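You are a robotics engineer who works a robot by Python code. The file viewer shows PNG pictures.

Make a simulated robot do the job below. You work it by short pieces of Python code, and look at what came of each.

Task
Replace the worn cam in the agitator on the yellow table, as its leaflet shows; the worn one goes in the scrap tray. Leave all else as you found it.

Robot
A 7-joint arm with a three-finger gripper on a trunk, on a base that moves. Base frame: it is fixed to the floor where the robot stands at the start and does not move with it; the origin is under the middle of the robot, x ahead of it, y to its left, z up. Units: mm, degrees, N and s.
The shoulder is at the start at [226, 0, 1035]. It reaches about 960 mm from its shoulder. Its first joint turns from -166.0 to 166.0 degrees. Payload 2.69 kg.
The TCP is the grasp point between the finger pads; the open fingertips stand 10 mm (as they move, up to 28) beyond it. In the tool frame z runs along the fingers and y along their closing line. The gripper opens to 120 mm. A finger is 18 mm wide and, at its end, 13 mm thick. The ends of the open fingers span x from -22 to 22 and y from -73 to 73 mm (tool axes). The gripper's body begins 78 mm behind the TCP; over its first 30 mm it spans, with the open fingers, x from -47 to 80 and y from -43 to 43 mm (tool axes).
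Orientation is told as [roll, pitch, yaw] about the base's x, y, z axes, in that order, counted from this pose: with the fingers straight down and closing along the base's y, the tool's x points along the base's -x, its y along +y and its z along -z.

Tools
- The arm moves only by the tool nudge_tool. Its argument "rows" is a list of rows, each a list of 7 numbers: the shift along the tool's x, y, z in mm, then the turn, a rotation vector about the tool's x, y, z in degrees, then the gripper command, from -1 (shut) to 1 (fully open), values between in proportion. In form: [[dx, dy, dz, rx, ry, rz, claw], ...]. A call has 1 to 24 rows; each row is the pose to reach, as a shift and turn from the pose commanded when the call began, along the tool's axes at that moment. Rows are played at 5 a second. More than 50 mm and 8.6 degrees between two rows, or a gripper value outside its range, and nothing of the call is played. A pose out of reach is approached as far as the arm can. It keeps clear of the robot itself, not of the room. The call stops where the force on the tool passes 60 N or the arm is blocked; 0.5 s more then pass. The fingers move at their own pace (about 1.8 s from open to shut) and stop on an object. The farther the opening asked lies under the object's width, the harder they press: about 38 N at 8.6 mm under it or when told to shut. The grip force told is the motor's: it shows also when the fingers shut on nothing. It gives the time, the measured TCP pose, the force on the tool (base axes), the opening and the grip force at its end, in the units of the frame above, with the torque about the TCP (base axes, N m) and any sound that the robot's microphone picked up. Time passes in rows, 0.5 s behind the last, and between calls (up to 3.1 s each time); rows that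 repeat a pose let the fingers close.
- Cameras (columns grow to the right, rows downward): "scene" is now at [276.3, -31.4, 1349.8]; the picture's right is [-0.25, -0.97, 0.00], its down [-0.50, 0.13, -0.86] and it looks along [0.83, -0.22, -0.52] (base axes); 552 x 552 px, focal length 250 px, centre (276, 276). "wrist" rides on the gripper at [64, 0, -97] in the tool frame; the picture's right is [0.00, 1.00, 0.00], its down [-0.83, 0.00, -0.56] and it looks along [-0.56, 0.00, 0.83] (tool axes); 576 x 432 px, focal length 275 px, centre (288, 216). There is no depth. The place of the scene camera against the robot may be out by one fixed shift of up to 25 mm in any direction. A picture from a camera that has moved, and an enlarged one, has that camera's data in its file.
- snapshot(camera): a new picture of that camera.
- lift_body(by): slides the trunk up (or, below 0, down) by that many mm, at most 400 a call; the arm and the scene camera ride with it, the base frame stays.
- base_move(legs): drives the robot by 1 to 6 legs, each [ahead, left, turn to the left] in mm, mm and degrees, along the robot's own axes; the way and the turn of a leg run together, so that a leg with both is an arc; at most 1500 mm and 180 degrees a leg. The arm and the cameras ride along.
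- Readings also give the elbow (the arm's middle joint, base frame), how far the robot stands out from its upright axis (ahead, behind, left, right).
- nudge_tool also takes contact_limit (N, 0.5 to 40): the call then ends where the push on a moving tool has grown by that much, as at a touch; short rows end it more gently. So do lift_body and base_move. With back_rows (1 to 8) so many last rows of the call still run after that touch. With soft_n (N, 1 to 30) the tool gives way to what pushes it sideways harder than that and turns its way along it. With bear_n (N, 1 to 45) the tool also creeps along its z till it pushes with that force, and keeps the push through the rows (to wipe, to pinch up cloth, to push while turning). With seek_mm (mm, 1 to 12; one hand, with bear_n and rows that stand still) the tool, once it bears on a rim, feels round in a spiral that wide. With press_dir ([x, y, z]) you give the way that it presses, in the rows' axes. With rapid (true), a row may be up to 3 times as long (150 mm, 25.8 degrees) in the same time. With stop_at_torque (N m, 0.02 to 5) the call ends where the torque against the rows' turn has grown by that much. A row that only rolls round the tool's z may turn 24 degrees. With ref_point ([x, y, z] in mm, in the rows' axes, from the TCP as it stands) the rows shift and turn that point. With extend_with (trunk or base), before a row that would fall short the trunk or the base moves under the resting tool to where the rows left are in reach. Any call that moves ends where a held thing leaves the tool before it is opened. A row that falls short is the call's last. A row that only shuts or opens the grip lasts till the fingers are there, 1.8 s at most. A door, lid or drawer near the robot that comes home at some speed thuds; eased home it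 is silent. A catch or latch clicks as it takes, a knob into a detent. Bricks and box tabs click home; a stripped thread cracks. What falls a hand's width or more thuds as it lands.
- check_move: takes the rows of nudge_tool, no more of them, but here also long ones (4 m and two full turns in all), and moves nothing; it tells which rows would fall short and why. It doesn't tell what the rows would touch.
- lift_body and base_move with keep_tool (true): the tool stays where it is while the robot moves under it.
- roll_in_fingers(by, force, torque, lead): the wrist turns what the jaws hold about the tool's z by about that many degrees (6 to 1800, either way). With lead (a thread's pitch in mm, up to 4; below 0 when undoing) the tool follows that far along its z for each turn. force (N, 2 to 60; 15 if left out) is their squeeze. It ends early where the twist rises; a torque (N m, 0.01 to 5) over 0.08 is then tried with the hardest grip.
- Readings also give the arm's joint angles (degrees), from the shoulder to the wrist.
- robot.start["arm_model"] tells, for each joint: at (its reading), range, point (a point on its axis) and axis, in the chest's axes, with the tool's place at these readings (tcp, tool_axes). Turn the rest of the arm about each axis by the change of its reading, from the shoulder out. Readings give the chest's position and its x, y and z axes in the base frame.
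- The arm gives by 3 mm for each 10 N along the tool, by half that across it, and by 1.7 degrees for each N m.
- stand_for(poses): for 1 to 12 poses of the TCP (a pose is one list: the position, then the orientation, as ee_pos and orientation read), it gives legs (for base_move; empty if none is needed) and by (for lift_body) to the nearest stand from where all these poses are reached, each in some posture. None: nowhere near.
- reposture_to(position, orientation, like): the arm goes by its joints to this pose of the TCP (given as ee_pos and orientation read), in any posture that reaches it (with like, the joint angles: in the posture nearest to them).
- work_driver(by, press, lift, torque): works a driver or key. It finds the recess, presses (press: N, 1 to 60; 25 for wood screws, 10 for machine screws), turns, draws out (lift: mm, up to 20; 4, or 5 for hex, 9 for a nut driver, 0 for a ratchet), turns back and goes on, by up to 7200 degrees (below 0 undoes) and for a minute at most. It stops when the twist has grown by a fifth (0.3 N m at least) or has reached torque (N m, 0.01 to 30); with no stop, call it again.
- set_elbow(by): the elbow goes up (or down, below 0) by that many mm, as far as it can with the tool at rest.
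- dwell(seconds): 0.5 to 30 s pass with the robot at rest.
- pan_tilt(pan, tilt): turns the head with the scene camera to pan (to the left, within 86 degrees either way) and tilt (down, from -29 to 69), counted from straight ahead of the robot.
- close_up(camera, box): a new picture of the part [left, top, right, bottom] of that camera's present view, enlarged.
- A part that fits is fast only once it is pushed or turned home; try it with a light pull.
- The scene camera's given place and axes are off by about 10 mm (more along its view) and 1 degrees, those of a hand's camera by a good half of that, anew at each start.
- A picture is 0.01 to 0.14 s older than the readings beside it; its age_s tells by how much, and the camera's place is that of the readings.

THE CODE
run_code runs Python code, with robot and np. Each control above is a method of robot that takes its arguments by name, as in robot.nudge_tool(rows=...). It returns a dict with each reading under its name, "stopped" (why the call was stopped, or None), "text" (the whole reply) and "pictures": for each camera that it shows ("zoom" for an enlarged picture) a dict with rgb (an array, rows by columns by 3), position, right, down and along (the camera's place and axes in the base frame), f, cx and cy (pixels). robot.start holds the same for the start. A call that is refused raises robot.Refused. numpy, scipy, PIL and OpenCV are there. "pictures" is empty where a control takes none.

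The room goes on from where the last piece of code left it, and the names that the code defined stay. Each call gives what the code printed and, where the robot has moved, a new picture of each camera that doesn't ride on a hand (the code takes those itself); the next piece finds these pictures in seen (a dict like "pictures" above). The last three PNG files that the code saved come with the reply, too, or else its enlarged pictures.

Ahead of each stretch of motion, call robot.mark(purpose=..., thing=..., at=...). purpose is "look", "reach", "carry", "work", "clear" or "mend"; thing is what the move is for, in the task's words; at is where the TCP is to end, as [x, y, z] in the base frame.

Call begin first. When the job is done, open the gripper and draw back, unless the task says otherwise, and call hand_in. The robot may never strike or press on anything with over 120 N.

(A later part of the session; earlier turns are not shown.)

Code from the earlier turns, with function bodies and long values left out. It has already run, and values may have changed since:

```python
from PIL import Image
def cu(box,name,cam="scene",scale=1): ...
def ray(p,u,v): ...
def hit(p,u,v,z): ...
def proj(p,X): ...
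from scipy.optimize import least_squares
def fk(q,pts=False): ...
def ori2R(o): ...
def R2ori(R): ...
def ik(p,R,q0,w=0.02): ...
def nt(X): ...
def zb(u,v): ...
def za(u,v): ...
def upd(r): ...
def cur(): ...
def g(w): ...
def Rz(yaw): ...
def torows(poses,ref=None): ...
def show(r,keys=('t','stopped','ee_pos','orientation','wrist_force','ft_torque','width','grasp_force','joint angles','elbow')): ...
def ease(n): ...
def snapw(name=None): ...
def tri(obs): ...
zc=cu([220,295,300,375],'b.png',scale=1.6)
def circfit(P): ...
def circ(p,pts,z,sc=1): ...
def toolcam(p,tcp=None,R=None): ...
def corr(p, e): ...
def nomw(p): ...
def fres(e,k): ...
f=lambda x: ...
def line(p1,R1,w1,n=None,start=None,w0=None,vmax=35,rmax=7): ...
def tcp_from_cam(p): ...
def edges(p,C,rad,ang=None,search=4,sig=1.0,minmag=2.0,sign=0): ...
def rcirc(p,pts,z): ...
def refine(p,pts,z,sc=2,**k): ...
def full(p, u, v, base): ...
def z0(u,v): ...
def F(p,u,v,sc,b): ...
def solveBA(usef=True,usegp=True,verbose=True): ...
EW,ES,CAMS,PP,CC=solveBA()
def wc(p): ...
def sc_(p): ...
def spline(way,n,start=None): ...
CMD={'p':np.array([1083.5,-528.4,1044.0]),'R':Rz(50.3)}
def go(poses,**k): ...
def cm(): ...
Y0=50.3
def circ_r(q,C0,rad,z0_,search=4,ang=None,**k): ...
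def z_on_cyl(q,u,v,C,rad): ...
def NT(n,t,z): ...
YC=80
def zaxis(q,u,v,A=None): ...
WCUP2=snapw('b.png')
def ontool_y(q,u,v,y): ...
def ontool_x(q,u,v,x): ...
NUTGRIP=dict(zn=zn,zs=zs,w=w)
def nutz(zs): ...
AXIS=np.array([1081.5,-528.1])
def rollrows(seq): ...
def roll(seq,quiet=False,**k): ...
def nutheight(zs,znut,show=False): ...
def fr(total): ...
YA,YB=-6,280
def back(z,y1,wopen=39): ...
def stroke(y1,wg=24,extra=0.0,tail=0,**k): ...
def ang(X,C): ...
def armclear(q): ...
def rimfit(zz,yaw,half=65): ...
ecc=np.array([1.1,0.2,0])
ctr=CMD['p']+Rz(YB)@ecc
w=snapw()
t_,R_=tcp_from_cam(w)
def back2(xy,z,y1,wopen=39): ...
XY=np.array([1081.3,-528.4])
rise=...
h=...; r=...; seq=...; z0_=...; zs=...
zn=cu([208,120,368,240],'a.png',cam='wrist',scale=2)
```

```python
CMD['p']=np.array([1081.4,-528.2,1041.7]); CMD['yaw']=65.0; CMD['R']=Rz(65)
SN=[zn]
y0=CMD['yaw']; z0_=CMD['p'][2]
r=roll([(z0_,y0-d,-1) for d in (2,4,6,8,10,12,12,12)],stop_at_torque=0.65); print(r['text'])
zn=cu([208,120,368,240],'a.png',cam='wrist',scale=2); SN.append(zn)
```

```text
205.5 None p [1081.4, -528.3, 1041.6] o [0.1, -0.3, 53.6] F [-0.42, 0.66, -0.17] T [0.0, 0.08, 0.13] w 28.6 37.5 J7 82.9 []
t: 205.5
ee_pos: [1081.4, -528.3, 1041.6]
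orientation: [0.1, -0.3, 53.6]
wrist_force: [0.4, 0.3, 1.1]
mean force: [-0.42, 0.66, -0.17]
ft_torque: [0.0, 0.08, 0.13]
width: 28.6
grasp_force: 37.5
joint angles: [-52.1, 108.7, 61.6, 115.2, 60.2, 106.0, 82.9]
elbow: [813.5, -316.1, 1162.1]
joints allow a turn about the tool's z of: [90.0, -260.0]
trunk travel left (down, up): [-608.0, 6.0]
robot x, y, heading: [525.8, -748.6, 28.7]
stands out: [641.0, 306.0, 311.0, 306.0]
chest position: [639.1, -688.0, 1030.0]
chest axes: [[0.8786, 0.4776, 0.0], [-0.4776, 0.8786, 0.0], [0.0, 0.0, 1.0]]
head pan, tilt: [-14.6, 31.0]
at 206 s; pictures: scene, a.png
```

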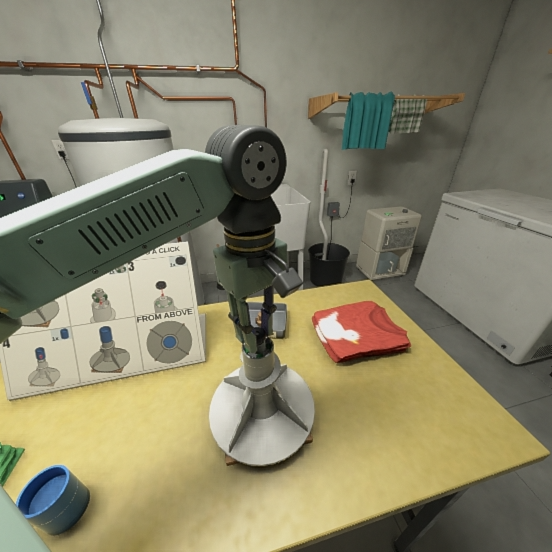

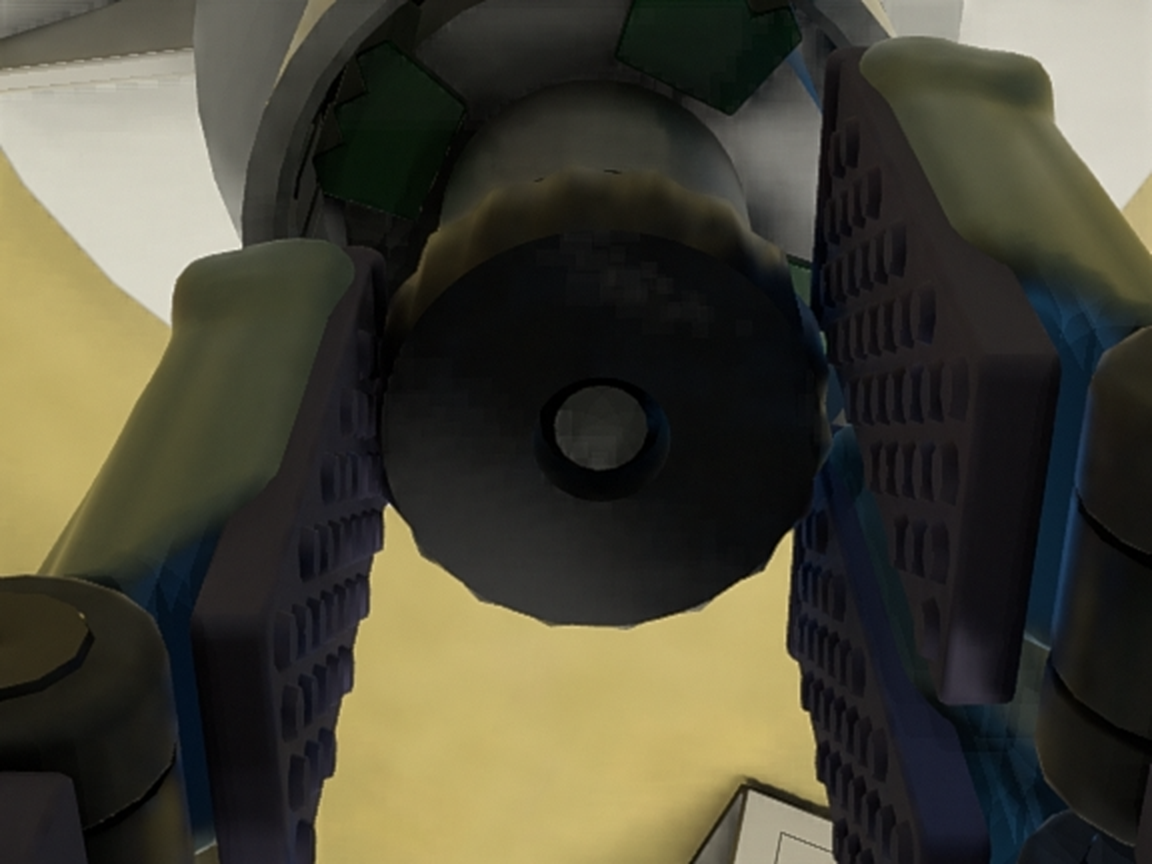

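```python
for i in range(4):
    y0=CMD['yaw']
    r=roll([(z0_,y0-d,-1) for d in (2.5,5,7.5,10)],stop_at_torque=0.6)
    zn=cu([208,120,368,240],'a.png',cam='wrist',scale=2); SN.append(zn)
    if r['stopped'] or r['ft_torque'][2]>0.33 or 'heard' in r['text']: break
```

```text
206.6 None p [1081.5, -528.3, 1041.6] o [0.1, -0.4, 43.8] F [-0.2, 0.5, 1.2] T [0.01, -0.02, 0.22] w 28.6 37.9 J7 93.3 []
207.7 None p [1081.5, -528.4, 1041.6] o [0.2, -0.4, 33.7] F [0.2, -3.0, 0.2] T [0.06, -0.02, 0.27] w 28.6 38.2 J7 102.3 []
209.0 None p [1081.5, -528.4, 1041.6] o [0.3, -0.4, 23.8] F [-0.8, -0.3, 1.0] T [0.04, 0.02, 0.31] w 28.6 37.8 J7 113.1 []
210.0 None p [1081.7, -528.5, 1041.6] o [0.1, -0.3, 14.1] F [1.1, -3.0, 1.0] T [0.0, 0.0, 0.4] w 28.6 37.7 J7 121.7 []
at 210 s; pictures: scene, a.png
```

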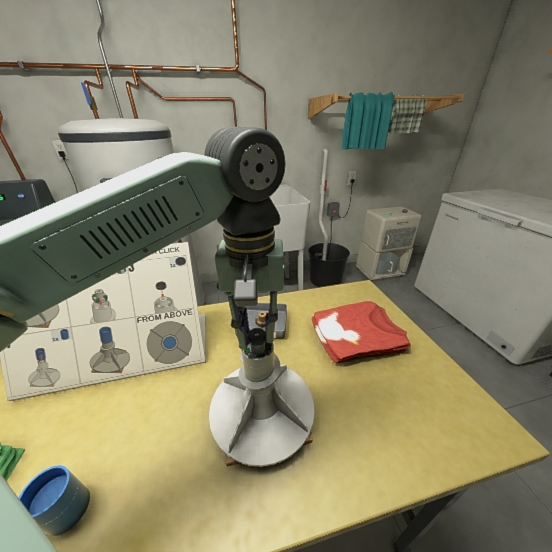

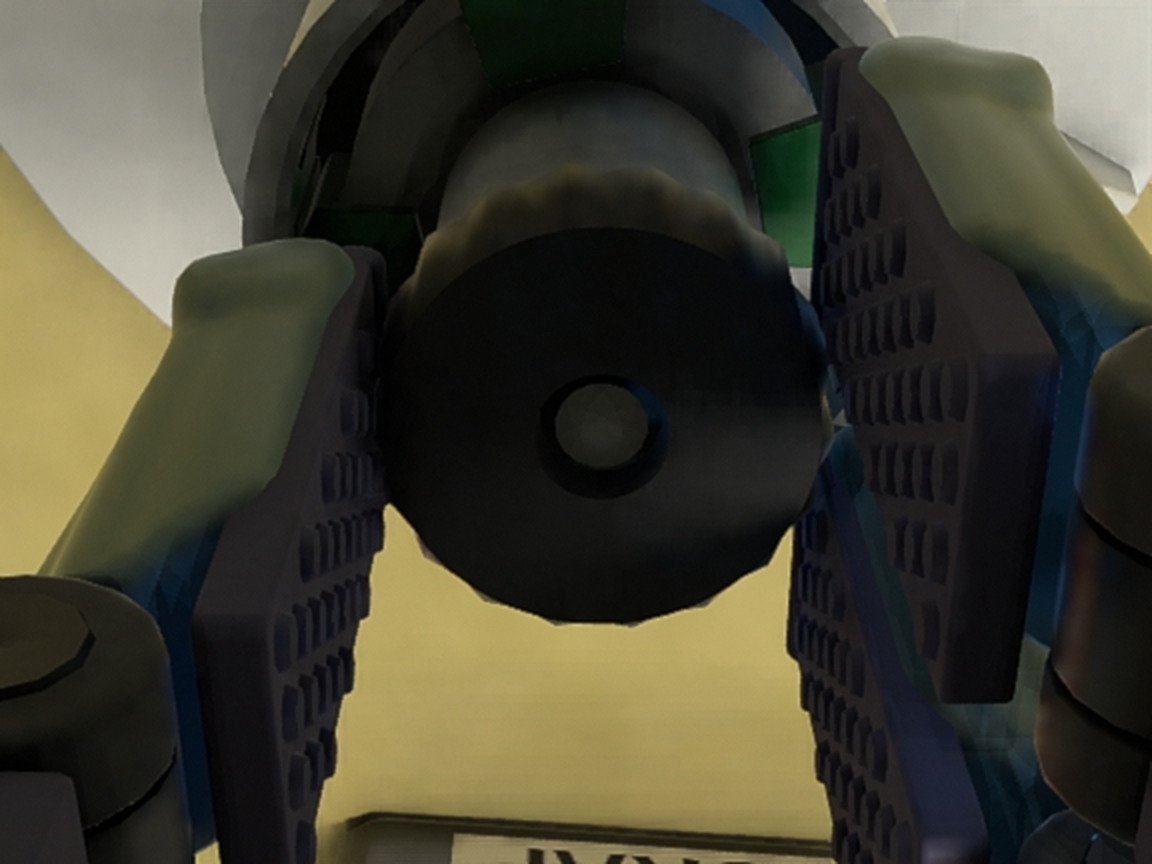

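```python
def boosted(p,gam=0.5):
    q=dict(p); q['rgb']=(255*(p['rgb']/255.)**gam); return q
def nutdepth(zz,show=None):
    qt=corr(nomw(boosted(zz)),EW)
    # nut's top face outline, stud's top face, bore
    C=np.array([0.4,0.3,17.]); out={}
    def fit(C,rr,ang,srch,sign=0):
        for s_ in srch:
            E=edges(qt,C,rr,ang=ang,search=s_,sign=sign,minmag=0.5); C,rr,E,sd=rcirc(qt,E,C[2])
        return C,rr,sd,len(E)
    Cs,rs,sd,n=fit(hit(qt,602/2,426/2,19.0),3.05,np.arange(0,360,6),(4,2.5,2),sign=-1)
    Ch,rh,sd2,n2=fit(hit(qt,603/2,437/2,17.0),4.5,np.arange(0,360,6),(3,2,2),sign=1)
    o=np.array(qt['position']); d=Cs-o; zs_=(o+d*(Ch[0]-o[0])/d[0])[2]
    return round(zs_-17,3),round(rs,2),round(sd,3),n,round(rh,2),round(sd2,3),n2,(Cs-Ch)[1].round(2)
print('orig',nutdepth(NUTGRIP['zn']))
for s_ in SN: print(nutdepth(s_))
ims=[np.clip(boosted(p)['rgb'][160:280,240:360]*1.6,0,255).astype(np.uint8) for p in [NUTGRIP['zn'],SN[0],SN[1],SN[3],SN[4],SN[5]]]
Image.fromarray(np.vstack([np.hstack(ims[:3]),np.hstack(ims[3:])])).resize((1440,960),Image.BICUBIC).save('a.png')
for i in range(3):
    zs=cu([225,305,295,375],'c.png',scale=1.8); print(nutheight(zs,1025.6))
```

```text
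orig (np.float64(1.793), np.float64(2.96), np.float64(0.016), 59, np.float64(4.27), np.float64(0.058), 39, np.float64(-0.03))
(np.float64(1.754), np.float64(3.03), np.float64(0.022), 54, np.float64(4.31), np.float64(0.012), 47, np.float64(-0.01))
(np.float64(1.806), np.float64(3.0), np.float64(0.012), 60, np.float64(4.32), np.float64(0.026), 41, np.float64(-0.05))
(np.float64(1.648), np.float64(2.99), np.float64(0.015), 57, np.float64(4.41), np.float64(0.112), 33, np.float64(-0.3))
(np.float64(1.754), np.float64(2.98), np.float64(0.021), 58, np.float64(4.3), np.float64(0.034), 51, np.float64(-0.01))
(np.float64(1.678), np.float64(2.99), np.float64(0.022), 54, np.float64(4.32), np.float64(0.011), 44, np.float64(-0.0))
(np.float64(1.683), np.float64(3.0), np.float64(0.034), 60, np.float64(4.32), np.float64(0.011), 33, np.float64(0.01))
(np.float64(995.74), 1025.49, 29.75, 0.22)
(np.float64(995.74), 1025.49, 29.75, 0.22)
(np.float64(995.74), 1025.49, 29.75, 0.22)
at 210 s; pictures: a.png, c.png
```

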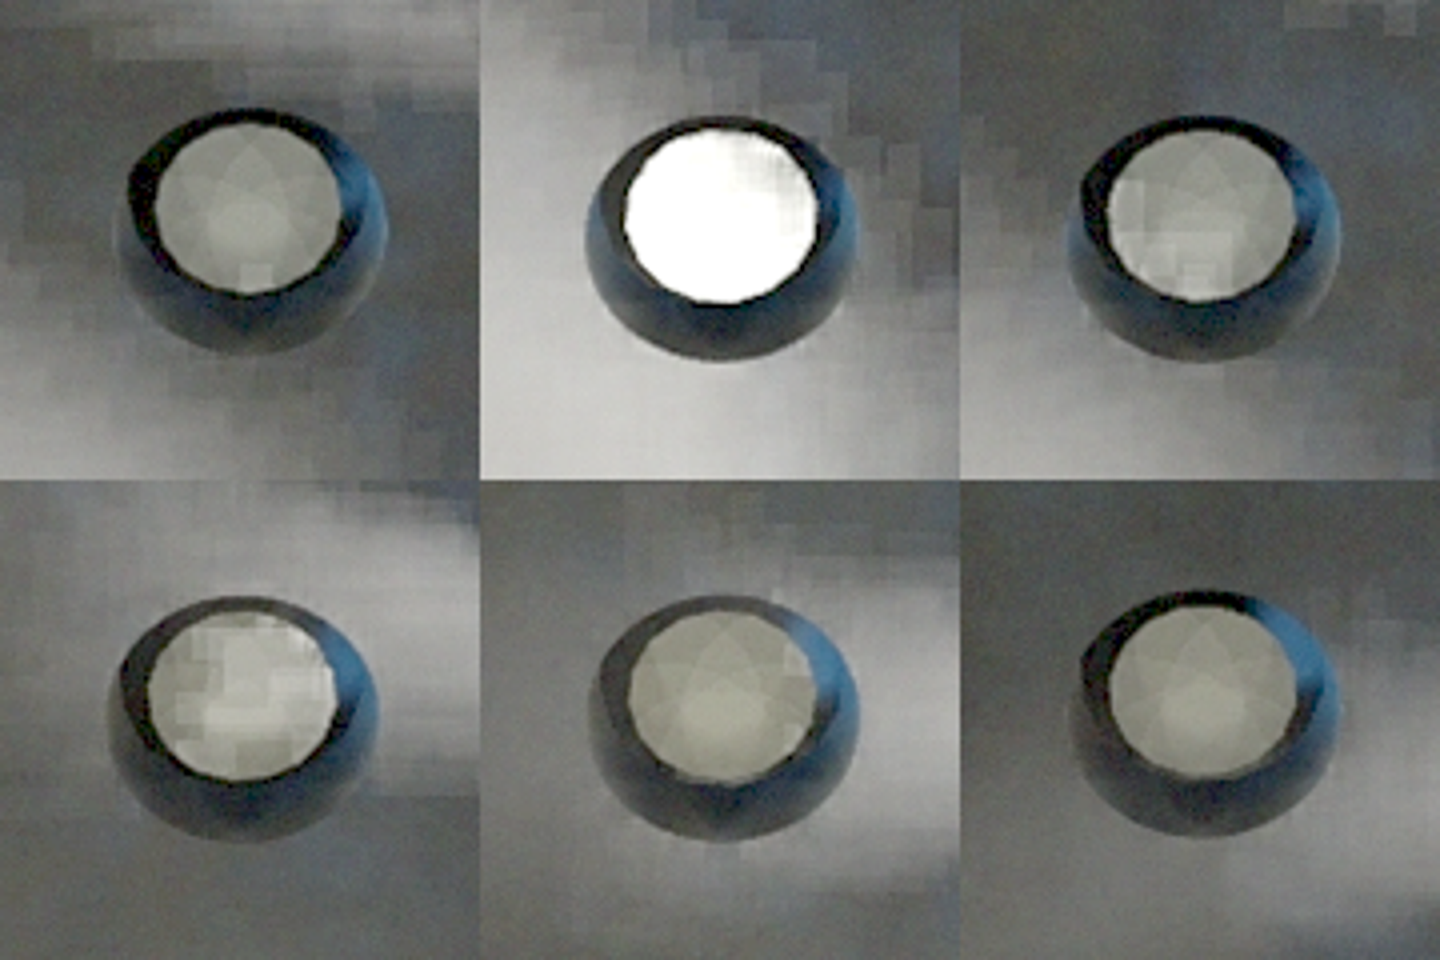

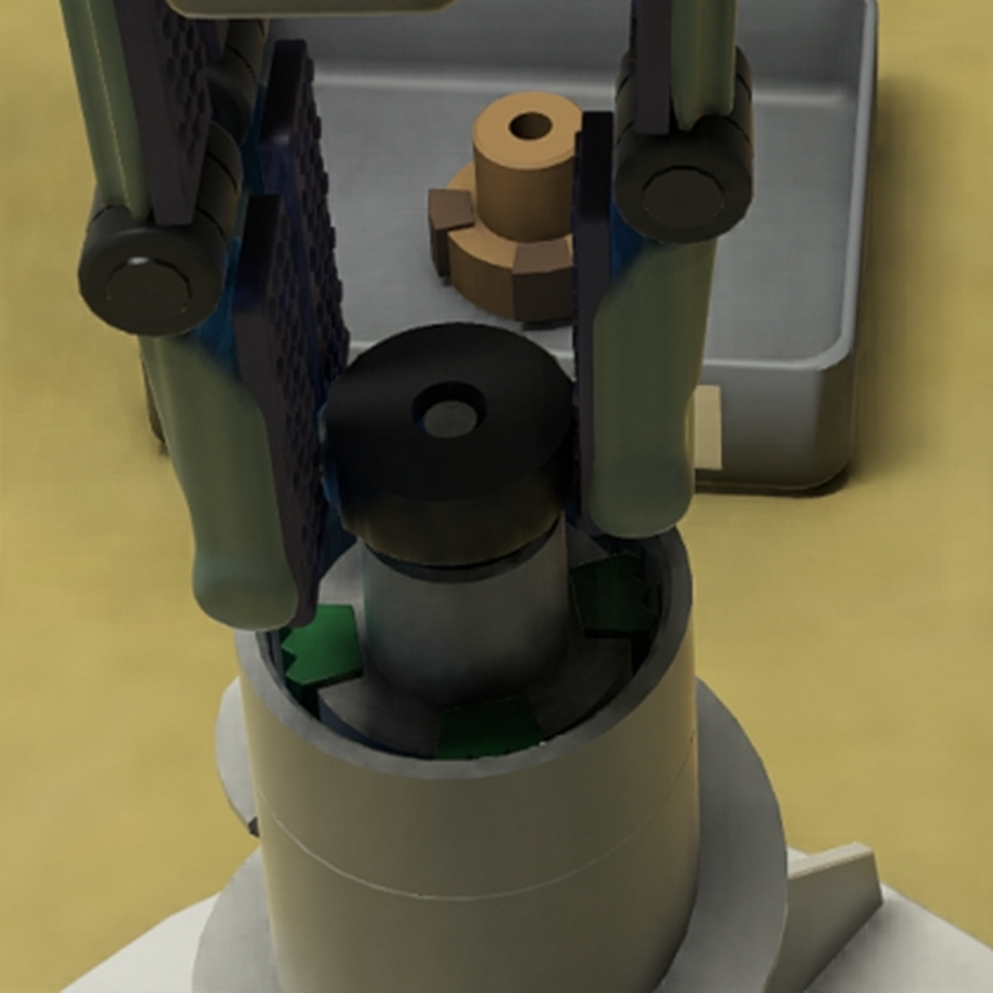

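```python
def nd2(zz,gam):
    q=dict(zz); a=(zz['rgb']/255.)**gam; a=a/np.percentile(a[190:235,285:320],90)*200; q['rgb']=a
    qt=corr(nomw(q),EW)
    def fit(C,rr,ang,sign):
        C=C.copy()
        for s_ in (3,2,1.5):
            E=edges(qt,C,rr,ang=ang,search=s_,sign=sign,minmag=0.2,sig=0.7)
            H=np.array([hit(qt,u,v,C[2]) for u,v in E])
            s=least_squares(lambda c:np.hypot(H[:,0]-c[0],H[:,1]-c[1])-rr,C[:2],loss='soft_l1',f_scale=0.02); C[:2]=s.x
        return C,np.median(np.abs(s.fun))
    Cs,e1=fit(hit(qt,602/2,426/2,18.8),2.99,np.arange(0,360,4),-1)
    Ch,e2=fit(hit(qt,603/2,437/2,17.0),4.32,np.arange(-100,101,3),1)
    o=np.array(qt['position']); d=Cs-o
    return round((o+d*(Ch[0]-o[0])/d[0])[2]-17,3),round(e1,3),round(e2,3)
for gam in (1.0,2.2):
    print('orig',nd2(NUTGRIP['zn'],gam),[nd2(s_,gam)[0] for s_ in SN])
```

```text
orig (np.float64(1.758), np.float64(0.039), np.float64(0.007)) [np.float64(1.728), np.float64(1.716), np.float64(1.757), np.float64(1.73), np.float64(1.669), np.float64(1.65)]
orig (np.float64(1.714), np.float64(0.078), np.float64(0.006)) [np.float64(1.699), np.float64(1.661), np.float64(1.691), np.float64(1.699), np.float64(1.65), np.float64(1.6)]
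at 210 s; pictures: none, as the robot has not moved
```

```python
Pn=CMD['p'].copy(); y0=CMD['yaw']
robot.mark(purpose="clear",thing="nut",at=[*AXIS,1068])
r=go([(Pn,Rz(y0),g(42)),(Pn+[0,0,10],Rz(y0+1),g(50)),(Pn+[0,0,27],Rz(y0+4),g(60))])
zs=cu([225,305,295,375],'c.png',scale=1.8); print(nutheight(zs,1025.6))
q=wc(WCUP2)
pts=[(587,192),(478,298),(696,298),(587,402),(510,222),(664,222),(510,372),(664,372)]
C,rr,E,sd=refine(q,pts,875,sc=2,search=1.5); print(C,rr,sd,len(E))
CUPXY=C[:2]
robot.mark(purpose="reach",thing="blue cup",at=[*CUPXY,866])
ps=spline([(NT(688,900,1066),Rz(30),85),(NT(645,700,990),Rz(68),85),([*CUPXY,915],Rz(YC),85)],14,start=cm())
print(np.round([nt(np.array(p)) for p,_,_ in ps]).tolist())
r=go(ps)
w=snapw('a.png'); t_,R_=tcp_from_cam(w); print(t_,R2ori(R_))
zc2=cu([208,80,368,220],'b.png',cam='wrist',scale=2)
```

```text
t: 211.3
ee_pos: [1081.6, -526.8, 1068.4]
orientation: [0.0, -0.3, 17.4]
wrist_force: [-0.4, -0.1, 0.7]
ft_torque: [0.0, -0.02, 0.02]
width: 60.3
grasp_force: 0.0
joint angles: [-51.3, 109.8, 58.9, 112.4, 58.6, 108.6, 119.3]
elbow: [816.5, -315.5, 1172.8]
joints allow a turn about the tool's z of: [50.0, -300.0]
(np.float64(995.85), 1025.49, 29.64, 0.21)
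[ 861.23578664 -272.98914997  875.        ] 30.113884989809765 0.09506765377858285 72
[[700.0, 960.0, 1069.0], [696.0, 939.0, 1068.0], [691.0, 913.0, 1067.0], [685.0, 885.0, 1065.0], [679.0, 853.0, 1059.0], [672.0, 819.0, 1050.0], [665.0, 786.0, 1038.0], [658.0, 753.0, 1023.0], [651.0, 725.0, 1007.0], [645.0, 701.0, 991.0], [640.0, 682.0, 972.0], [636.0, 667.0, 951.0], [632.0, 656.0, 931.0], [630.0, 648.0, 915.0]]
t: 214.6
ee_pos: [861.2, -272.6, 916.2]
orientation: [0.0, 0.0, 80.0]
wrist_force: [1.0, -0.8, 0.8]
ft_torque: [-0.03, 0.0, -0.01]
width: 84.2
grasp_force: 0.0
joint angles: [-104.5, 101.3, 76.4, 121.8, 73.2, 95.3, 109.0]
elbow: [514.4, -362.0, 1110.3]
joints allow a turn about the tool's z of: [60.0, -80.0]
[ 860.04636194 -272.44410813  917.45316016] [-2.89085154e-02 -4.75504974e-02  8.02988749e+01]
at 215 s; pictures: scene, c.png, a.png, b.png
```

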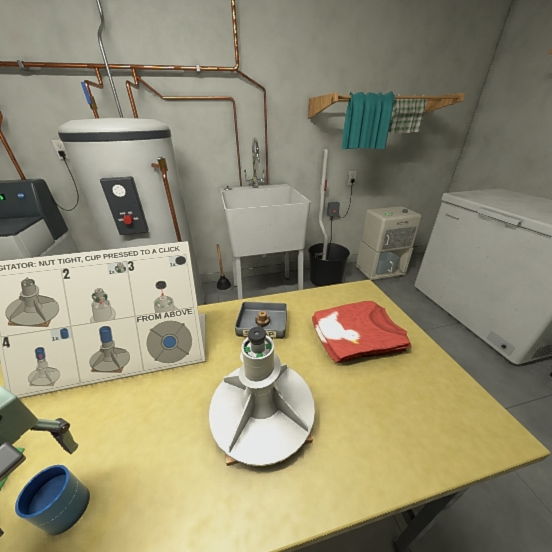

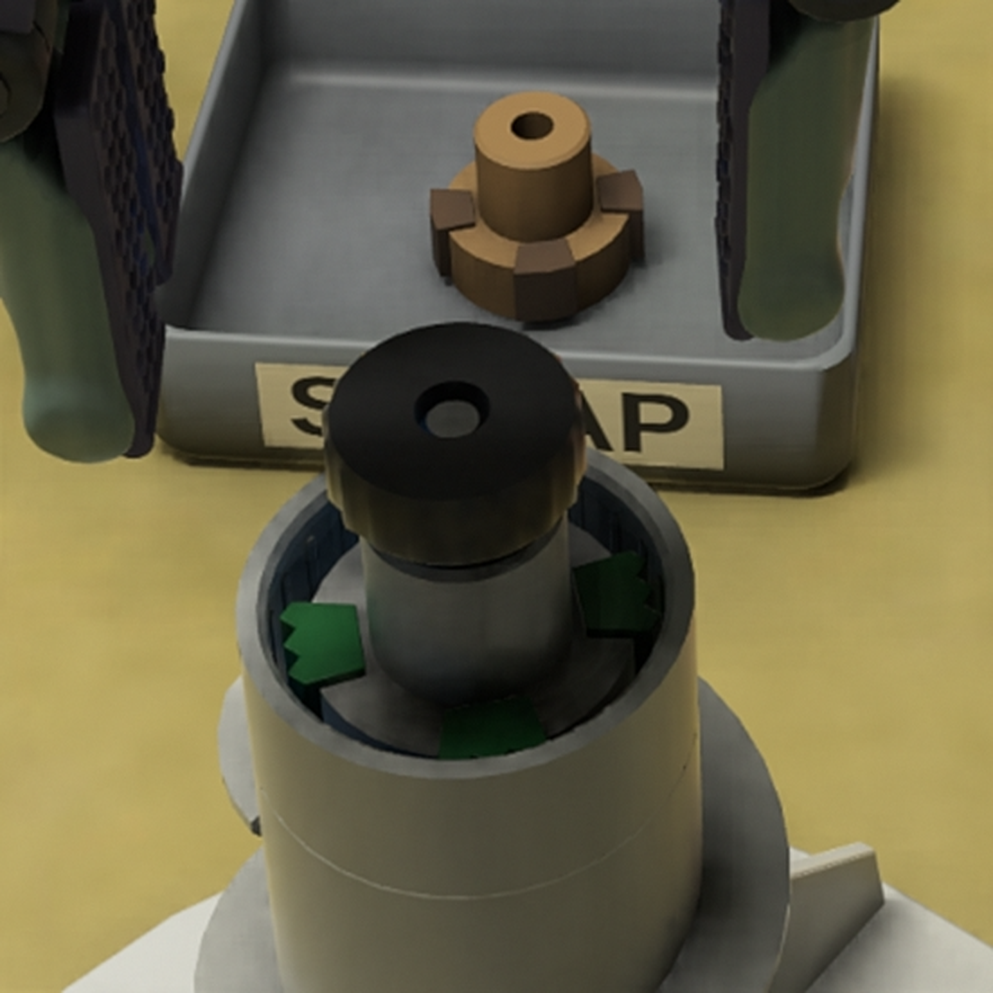

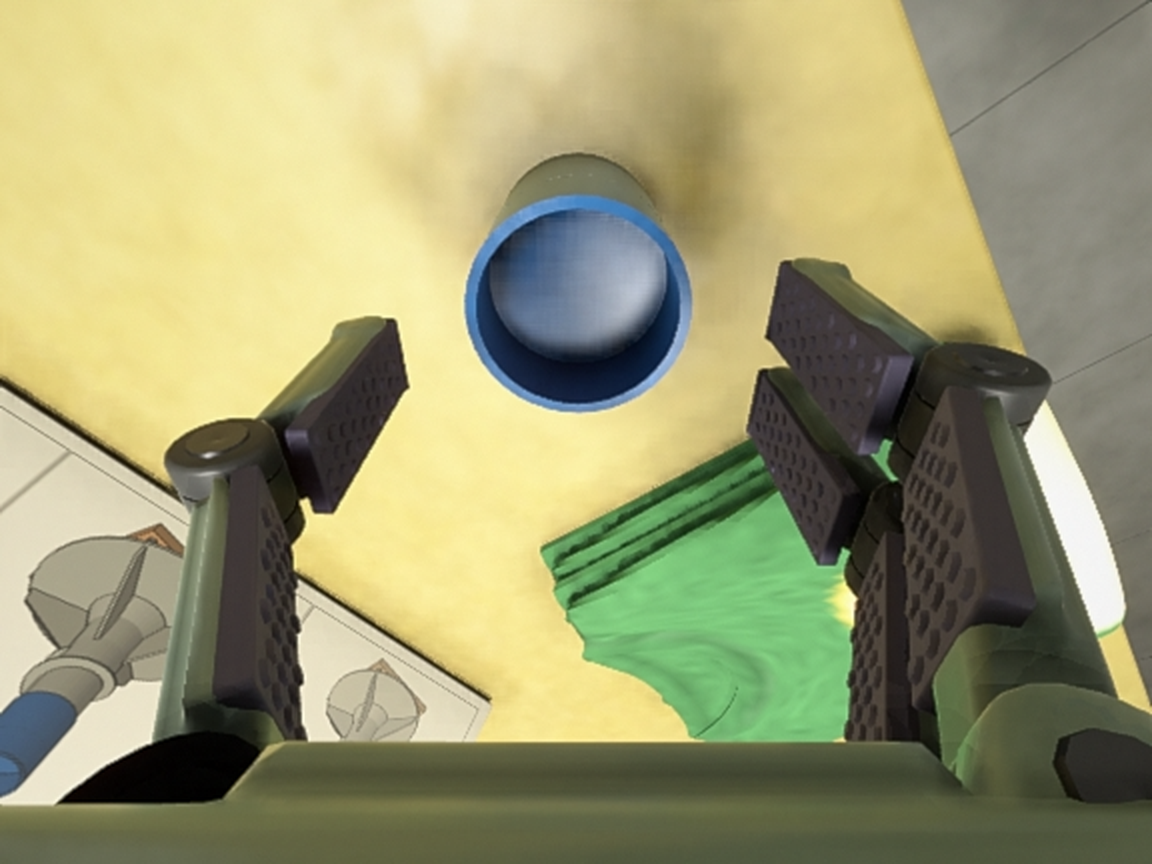

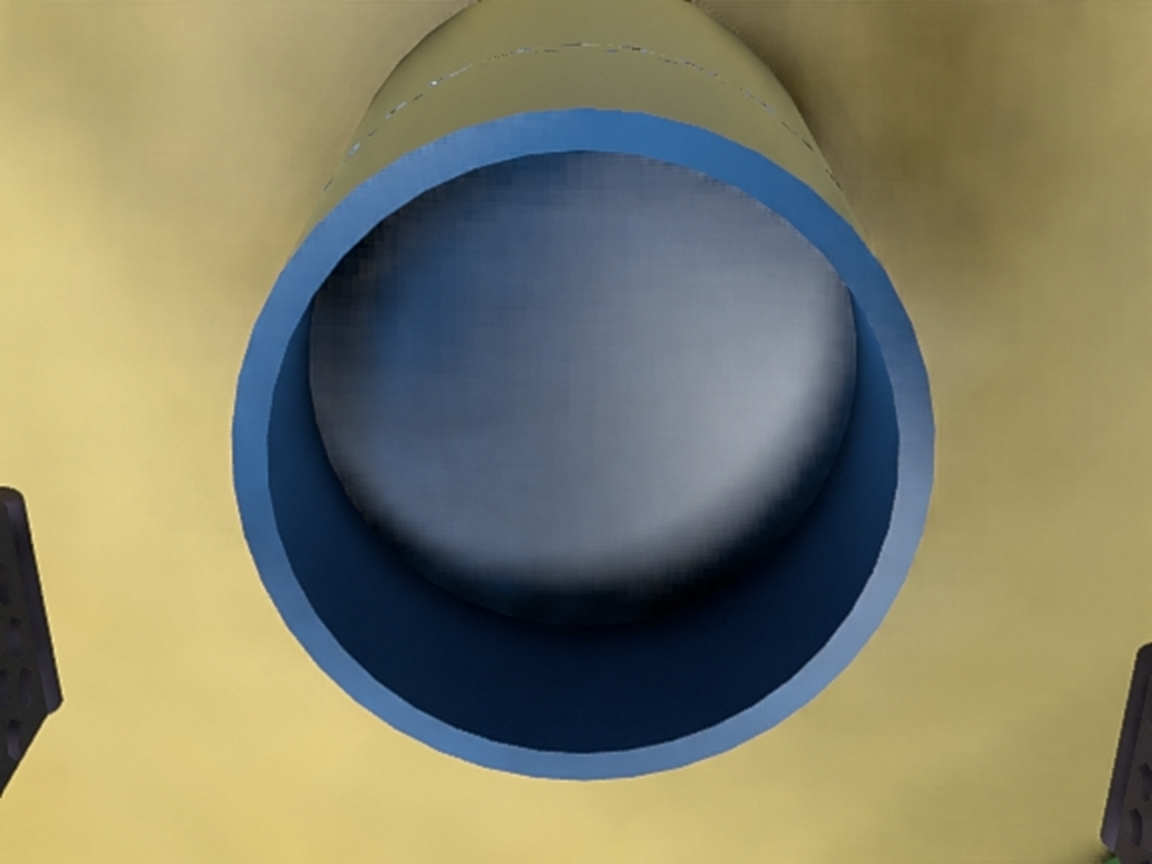

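```python
q=wc(zc2)
C,rr,E,sd=refine(q,[(590,108),(233,440),(935,440),(585,780),(330,195),(840,200),(335,680),(835,680)],875,sc=2,search=2); print(C,rr,sd,(C-t_).round(2))
Pn=CMD['p'][:2]+(C-t_)[:2]*0.8
zg=866.5-((t_[2]-0.6)-CMD['p'][2])
r=go([([*Pn,z],Rz(YC),g(wd)) for z,wd in ((903,85),(885,80),(zg+5,76),(zg,74),(zg,74))]+[([*Pn,zg],Rz(YC),-1)]*2)
w=snapw(); t_,R_=tcp_from_cam(w); print(t_)
CMD['p']=(t_-[0,0,0.6]+np.array(r['ee_pos']))/2
robot.mark(purpose="carry",thing="blue cup",at=[*AXIS,1051])
AXIS=np.array([1081.6,-528.2])
ps=spline([(NT(636,668,960),Rz(77),0),(NT(680,845,1106),Rz(60),0),(NT(699,950,1118),Rz(52),0),([*AXIS,1104],Rz(Y0),0)],17,start=cm())
ps=[(p,R,-1) for p,R,c in ps]
print(np.round([nt(np.array(p)) for p,_,_ in ps]).tolist())
```

```text
[ 860.69538229 -274.00684106  875.        ] 30.052055340824452 0.022974314615573813 [  0.65  -1.56 -42.45]
t: 217.2
ee_pos: [862.2, -271.9, 866.5]
orientation: [0.1, 0.0, 80.0]
wrist_force: [-0.1, 0.5, 0.3]
mean force: [-0.02, -0.02, 0.19]
ft_torque: [0.0, -0.01, -0.03]
width: 59.2
grasp_force: 36.4
joint angles: [-104.5, 98.5, 83.0, 124.3, 79.1, 91.0, 108.2]
elbow: [511.7, -357.1, 1088.8]
joints allow a turn about the tool's z of: [60.0, -140.0]
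[ 862.59026618 -273.56275174  865.81271143]
[[631.0, 649.0, 883.0], [632.0, 653.0, 905.0], [633.0, 658.0, 929.0], [635.0, 665.0, 953.0], [638.0, 676.0, 977.0], [643.0, 693.0, 1003.0], [649.0, 716.0, 1029.0], [656.0, 743.0, 1053.0], [663.0, 773.0, 1075.0], [671.0, 805.0, 1092.0], [678.0, 835.0, 1104.0], [684.0, 864.0, 1109.0], [689.0, 893.0, 1114.0], [694.0, 921.0, 1117.0], [698.0, 945.0, 1118.0], [701.0, 963.0, 1114.0], [703.0, 977.0, 1104.0]]
at 217 s; pictures: scene
```

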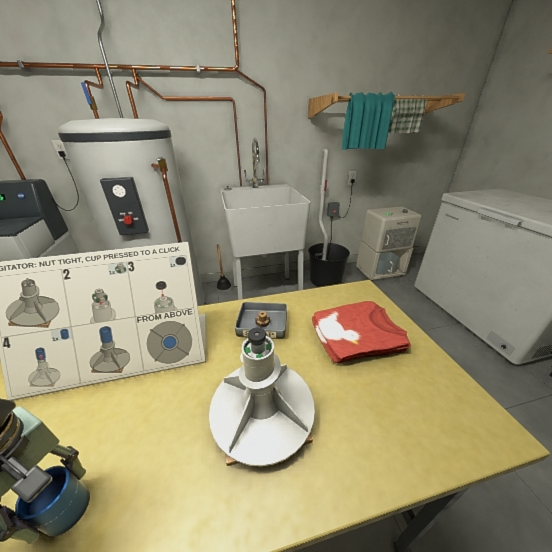

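```python
ps+=[([*AXIS,z],Rz(Y0),-1) for z in (1091,1080,1074,1074)]
r=go(ps)
w=snapw('a.png'); t_,R_=tcp_from_cam(w); print(t_,R2ori(R_))
C,sd,n=circ_r(wc(w),t_[:2],29.9,t_[2]+8.5,search=2.5); print('cup top',C.round(2),sd,n,'tool',(R_.T@(C-t_)).round(2))
zs=cu([220,290,300,385],'c.png',scale=1.8)
zn=cu([228,60,348,150],'b.png',cam='wrist',scale=2)
```

```text
t: 221.6
ee_pos: [1081.5, -529.2, 1072.8]
orientation: [0.2, -0.4, 50.4]
wrist_force: [0.1, 0.1, -1.0]
ft_torque: [0.02, 0.02, 0.01]
width: 59.2
grasp_force: 36.6
joint angles: [-54.0, 115.4, 61.2, 111.6, 55.2, 104.4, 89.3]
elbow: [799.5, -329.7, 1201.3]
joints allow a turn about the tool's z of: [90.0, -260.0]
[1080.84416103 -529.73558662 1075.02026531] [ 0.18406952 -0.46249353 50.75197287]
cup top [1079.85 -530.24 1084.59] 0.12158295257010879 61 tool [ 0.94  0.48 -9.57]
at 222 s; pictures: scene, a.png, c.png, b.png
```

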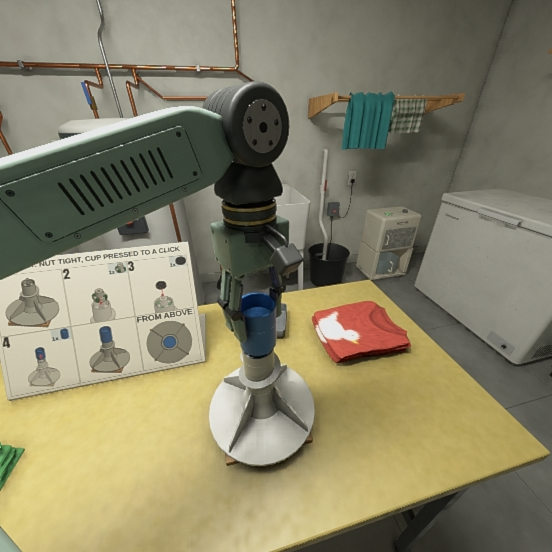

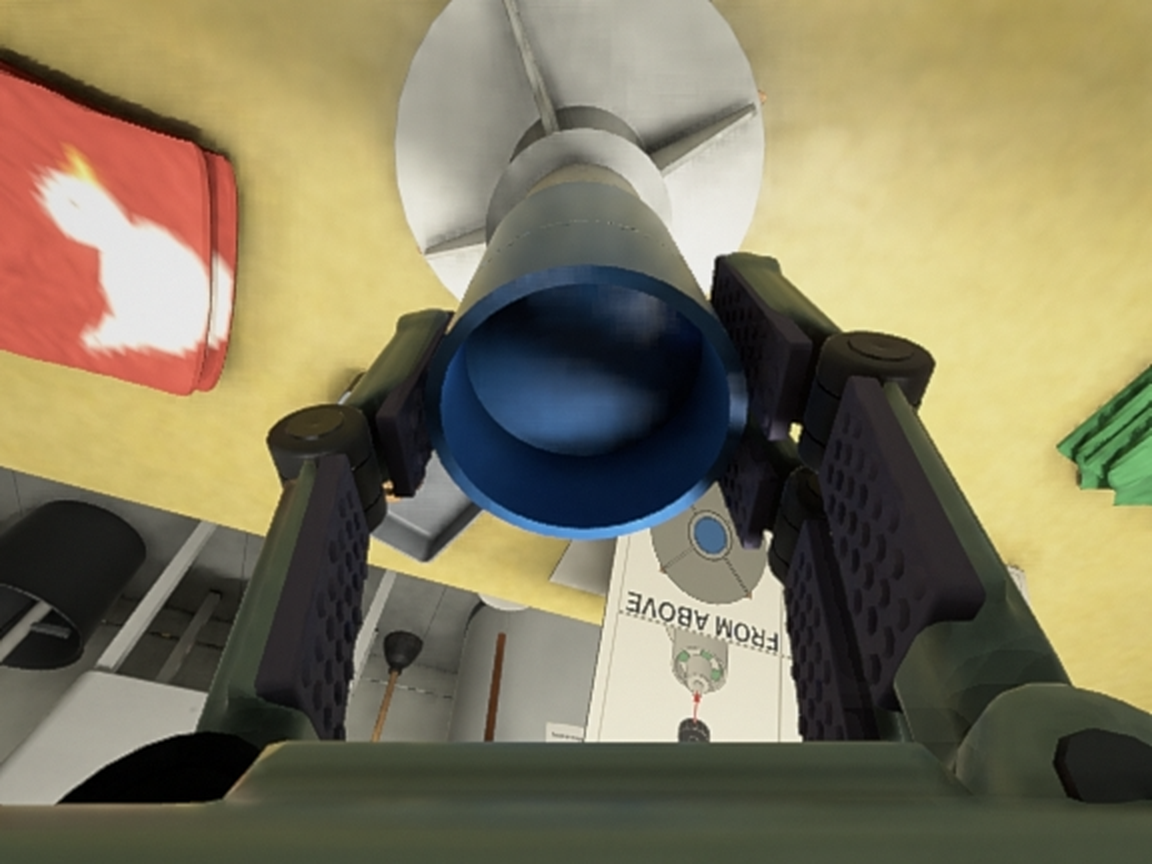

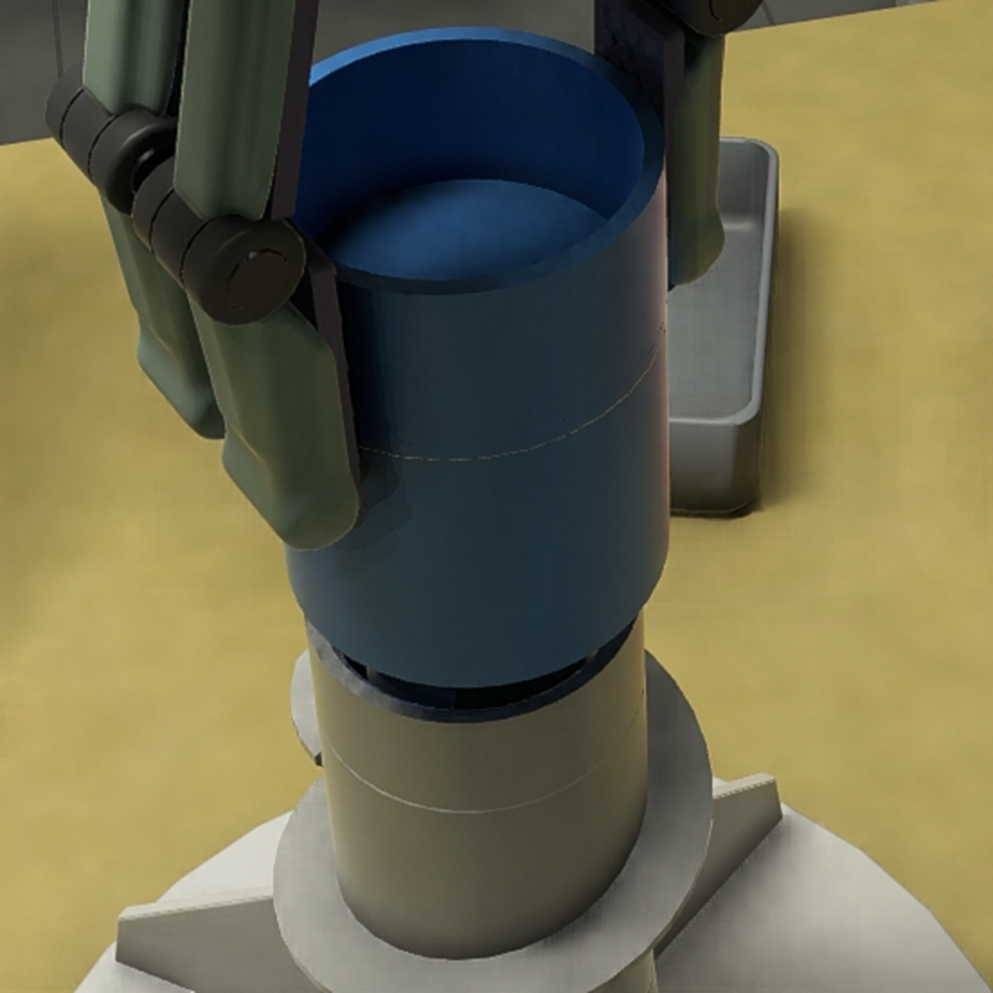

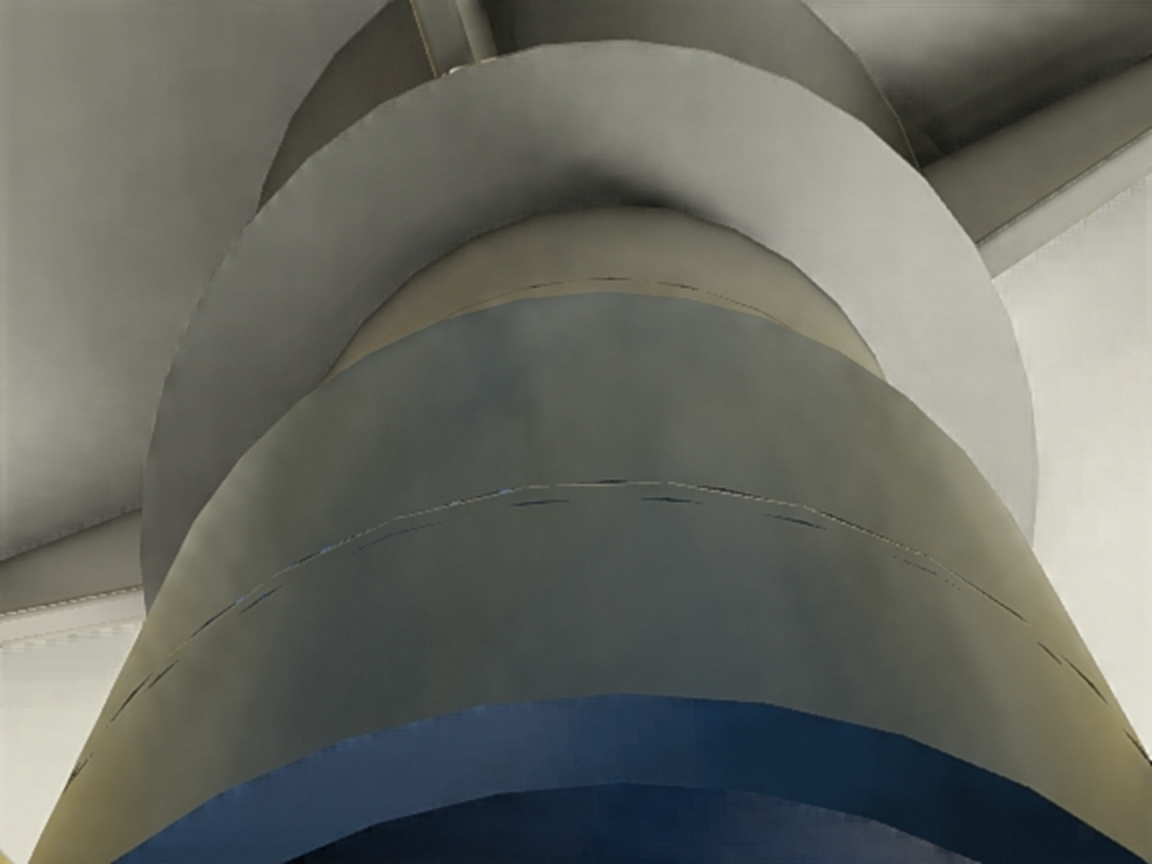

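```python
def fitfix(q,C,rr,ang,srch=(6,3,2),**k):
    C=np.array(C,float)
    for s_ in srch:
        E=edges(q,C,rr,ang=ang,search=s_,**k); H=np.array([hit(q,u,v,C[2]) for u,v in E])
        s=least_squares(lambda c:np.hypot(H[:,0]-c[0],H[:,1]-c[1])-rr,C[:2],loss='soft_l1',f_scale=0.05); C[:2]=s.x
    return C,round(float(np.median(np.abs(s.fun))),3),len(E)
qs=sc_(zs); qw=wc(zn)
zb_=C[2]-76
for z in (zb_-1,zb_,zb_+1):
    print(round(z,1),'scene',fitfix(qs,[1080.5,-529.8,z],30,np.arange(135,262,3)),'wrist',fitfix(qw,[1080.4,-530,z],30,np.arange(205,256,2)))
print('rim',fitfix(qs,[*AXIS,995.85],27,np.arange(150,245,3),srch=(2,2)))
print('seam wrist',circ(qw,[(455,316),(525,290),(610,278),(680,291),(760,313)],976.5,2))
# reference: the same edges with the cup on its seat at the start
print('start scene',fitfix(sc_(zc),[*AXIS,983],30,np.arange(135,262,3)))
print('sil', [zaxis(qs,u/1.8,v/1.8).round(2) for u,v in [((288+668)/2,555)]],[zaxis(qs,u/1.8,v/1.8).round(2) for u,v in [((320+647)/2,705)]])
```

```text
1007.6 scene (array([1082.01389073, -530.45766122, 1007.5871427 ]), 0.072, 40) wrist (array([1080.4375239, -529.5342797, 1007.5871427]), 0.023, 25)
1008.6 scene (array([1081.22035336, -530.76687858, 1008.5871427 ]), 0.076, 38) wrist (array([1080.33208178, -529.6616277 , 1008.5871427 ]), 0.026, 26)
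1009.6 scene (array([1080.41829757, -531.07650741, 1009.5871427 ]), 0.073, 39) wrist (array([1080.2492768, -529.7992704, 1009.5871427]), 0.024, 26)
rim (array([1082.00561297, -528.88299854,  995.85      ]), 0.032, 31)
seam wrist [ 1.0801e+03 -5.2917e+02  2.5610e+01  1.2000e-01]
start scene (array([1082.51554423, -528.73317356,  983.        ]), 0.008, 42)
sil [array([1082.26, -529.91, 1002.79])] [array([1081.93, -529.05,  968.13])]
at 222 s; pictures: none, as the robot has not moved
```

```python
P=CMD['p'][:2]+[0.9,1.7]
robot.mark(purpose="work",thing="blue cup",at=[*AXIS,1049])
r=go([([*P,z],Rz(Y0),-1) for z in (1071,1067,1064,1062,1060,1058,1056,1054,1052,1050,1048.5,1047)],contact_limit=6)
w=snapw(); t_,R_=tcp_from_cam(w); print(t_,R2ori(R_))
C,sd,n=circ_r(wc(w),t_[:2],29.9,t_[2]+9.5,search=2.5); print('cup top',C.round(2),sd,n,'tool',(R_.T@(C-t_)).round(2))
zs=cu([220,295,300,385],'c.png',scale=1.8)
```

```text
t: 224.8
ee_pos: [1082.0, -525.7, 1047.7]
orientation: [0.2, -0.4, 50.4]
wrist_force: [-0.9, 0.5, 0.4]
ft_torque: [-0.03, 0.01, -0.02]
width: 59.2
grasp_force: 36.1
joint angles: [-54.3, 113.5, 63.2, 114.3, 57.3, 102.5, 88.8]
elbow: [799.4, -324.0, 1188.0]
joints allow a turn about the tool's z of: [90.0, -260.0]
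heard: snap
stopped in row 12: the force on the tool changed by as much as was asked; the commanded pose now lies on the row's line, as far along as the tool got
[1083.13144326 -527.9413717  1048.91187593] [ 0.25882916 -0.45464007 50.64548448]
cup top [1082.28 -528.15 1058.26] 0.1109565881184884 63 tool [ 0.63  0.57 -9.35]
at 225 s; pictures: scene, c.png
```

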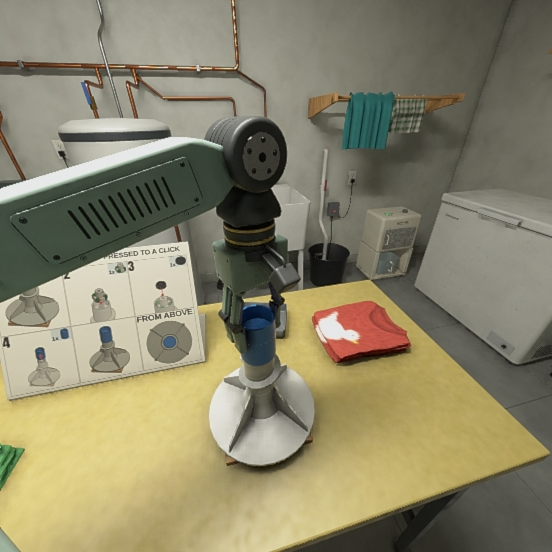

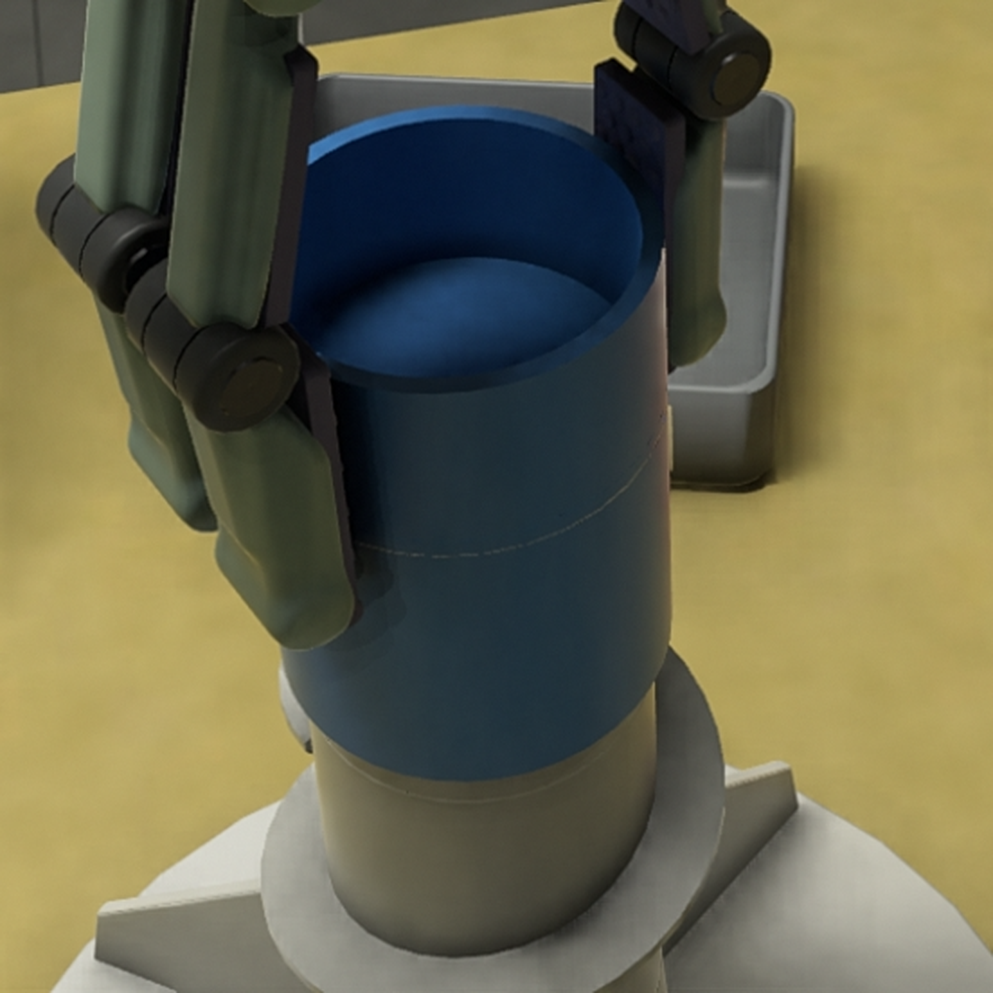

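```python
Pn=CMD['p'].copy(); Rn=CMD['R'].copy()
r=go([(Pn+[0,0,d],Rn,-1) for d in (0.8,1.6,1.6,1.6)])
fz=r.get('mean force',r['wrist_force'])[2]; print('pull',fz)
zs=cu([220,295,300,385],'c.png',scale=1.8)
qs=sc_(zs); print(fitfix(qs,[*AXIS,983],30,np.arange(135,262,3)))
```

```text
t: 225.6
ee_pos: [1082.0, -525.7, 1047.7]
orientation: [0.2, -0.4, 50.4]
wrist_force: [0.5, -0.7, -2.9]
mean force: [-0.43, -0.39, -2.93]
ft_torque: [-0.01, -0.02, 0.01]
width: 59.2
grasp_force: 36.1
joint angles: [-54.3, 113.5, 63.2, 114.3, 57.3, 102.5, 88.8]
elbow: [799.4, -324.0, 1188.0]
joints allow a turn about the tool's z of: [90.0, -260.0]
pull -2.93
(array([1082.53700198, -528.66385478,  983.        ]), 0.007, 42)
at 226 s; pictures: scene, c.png
```

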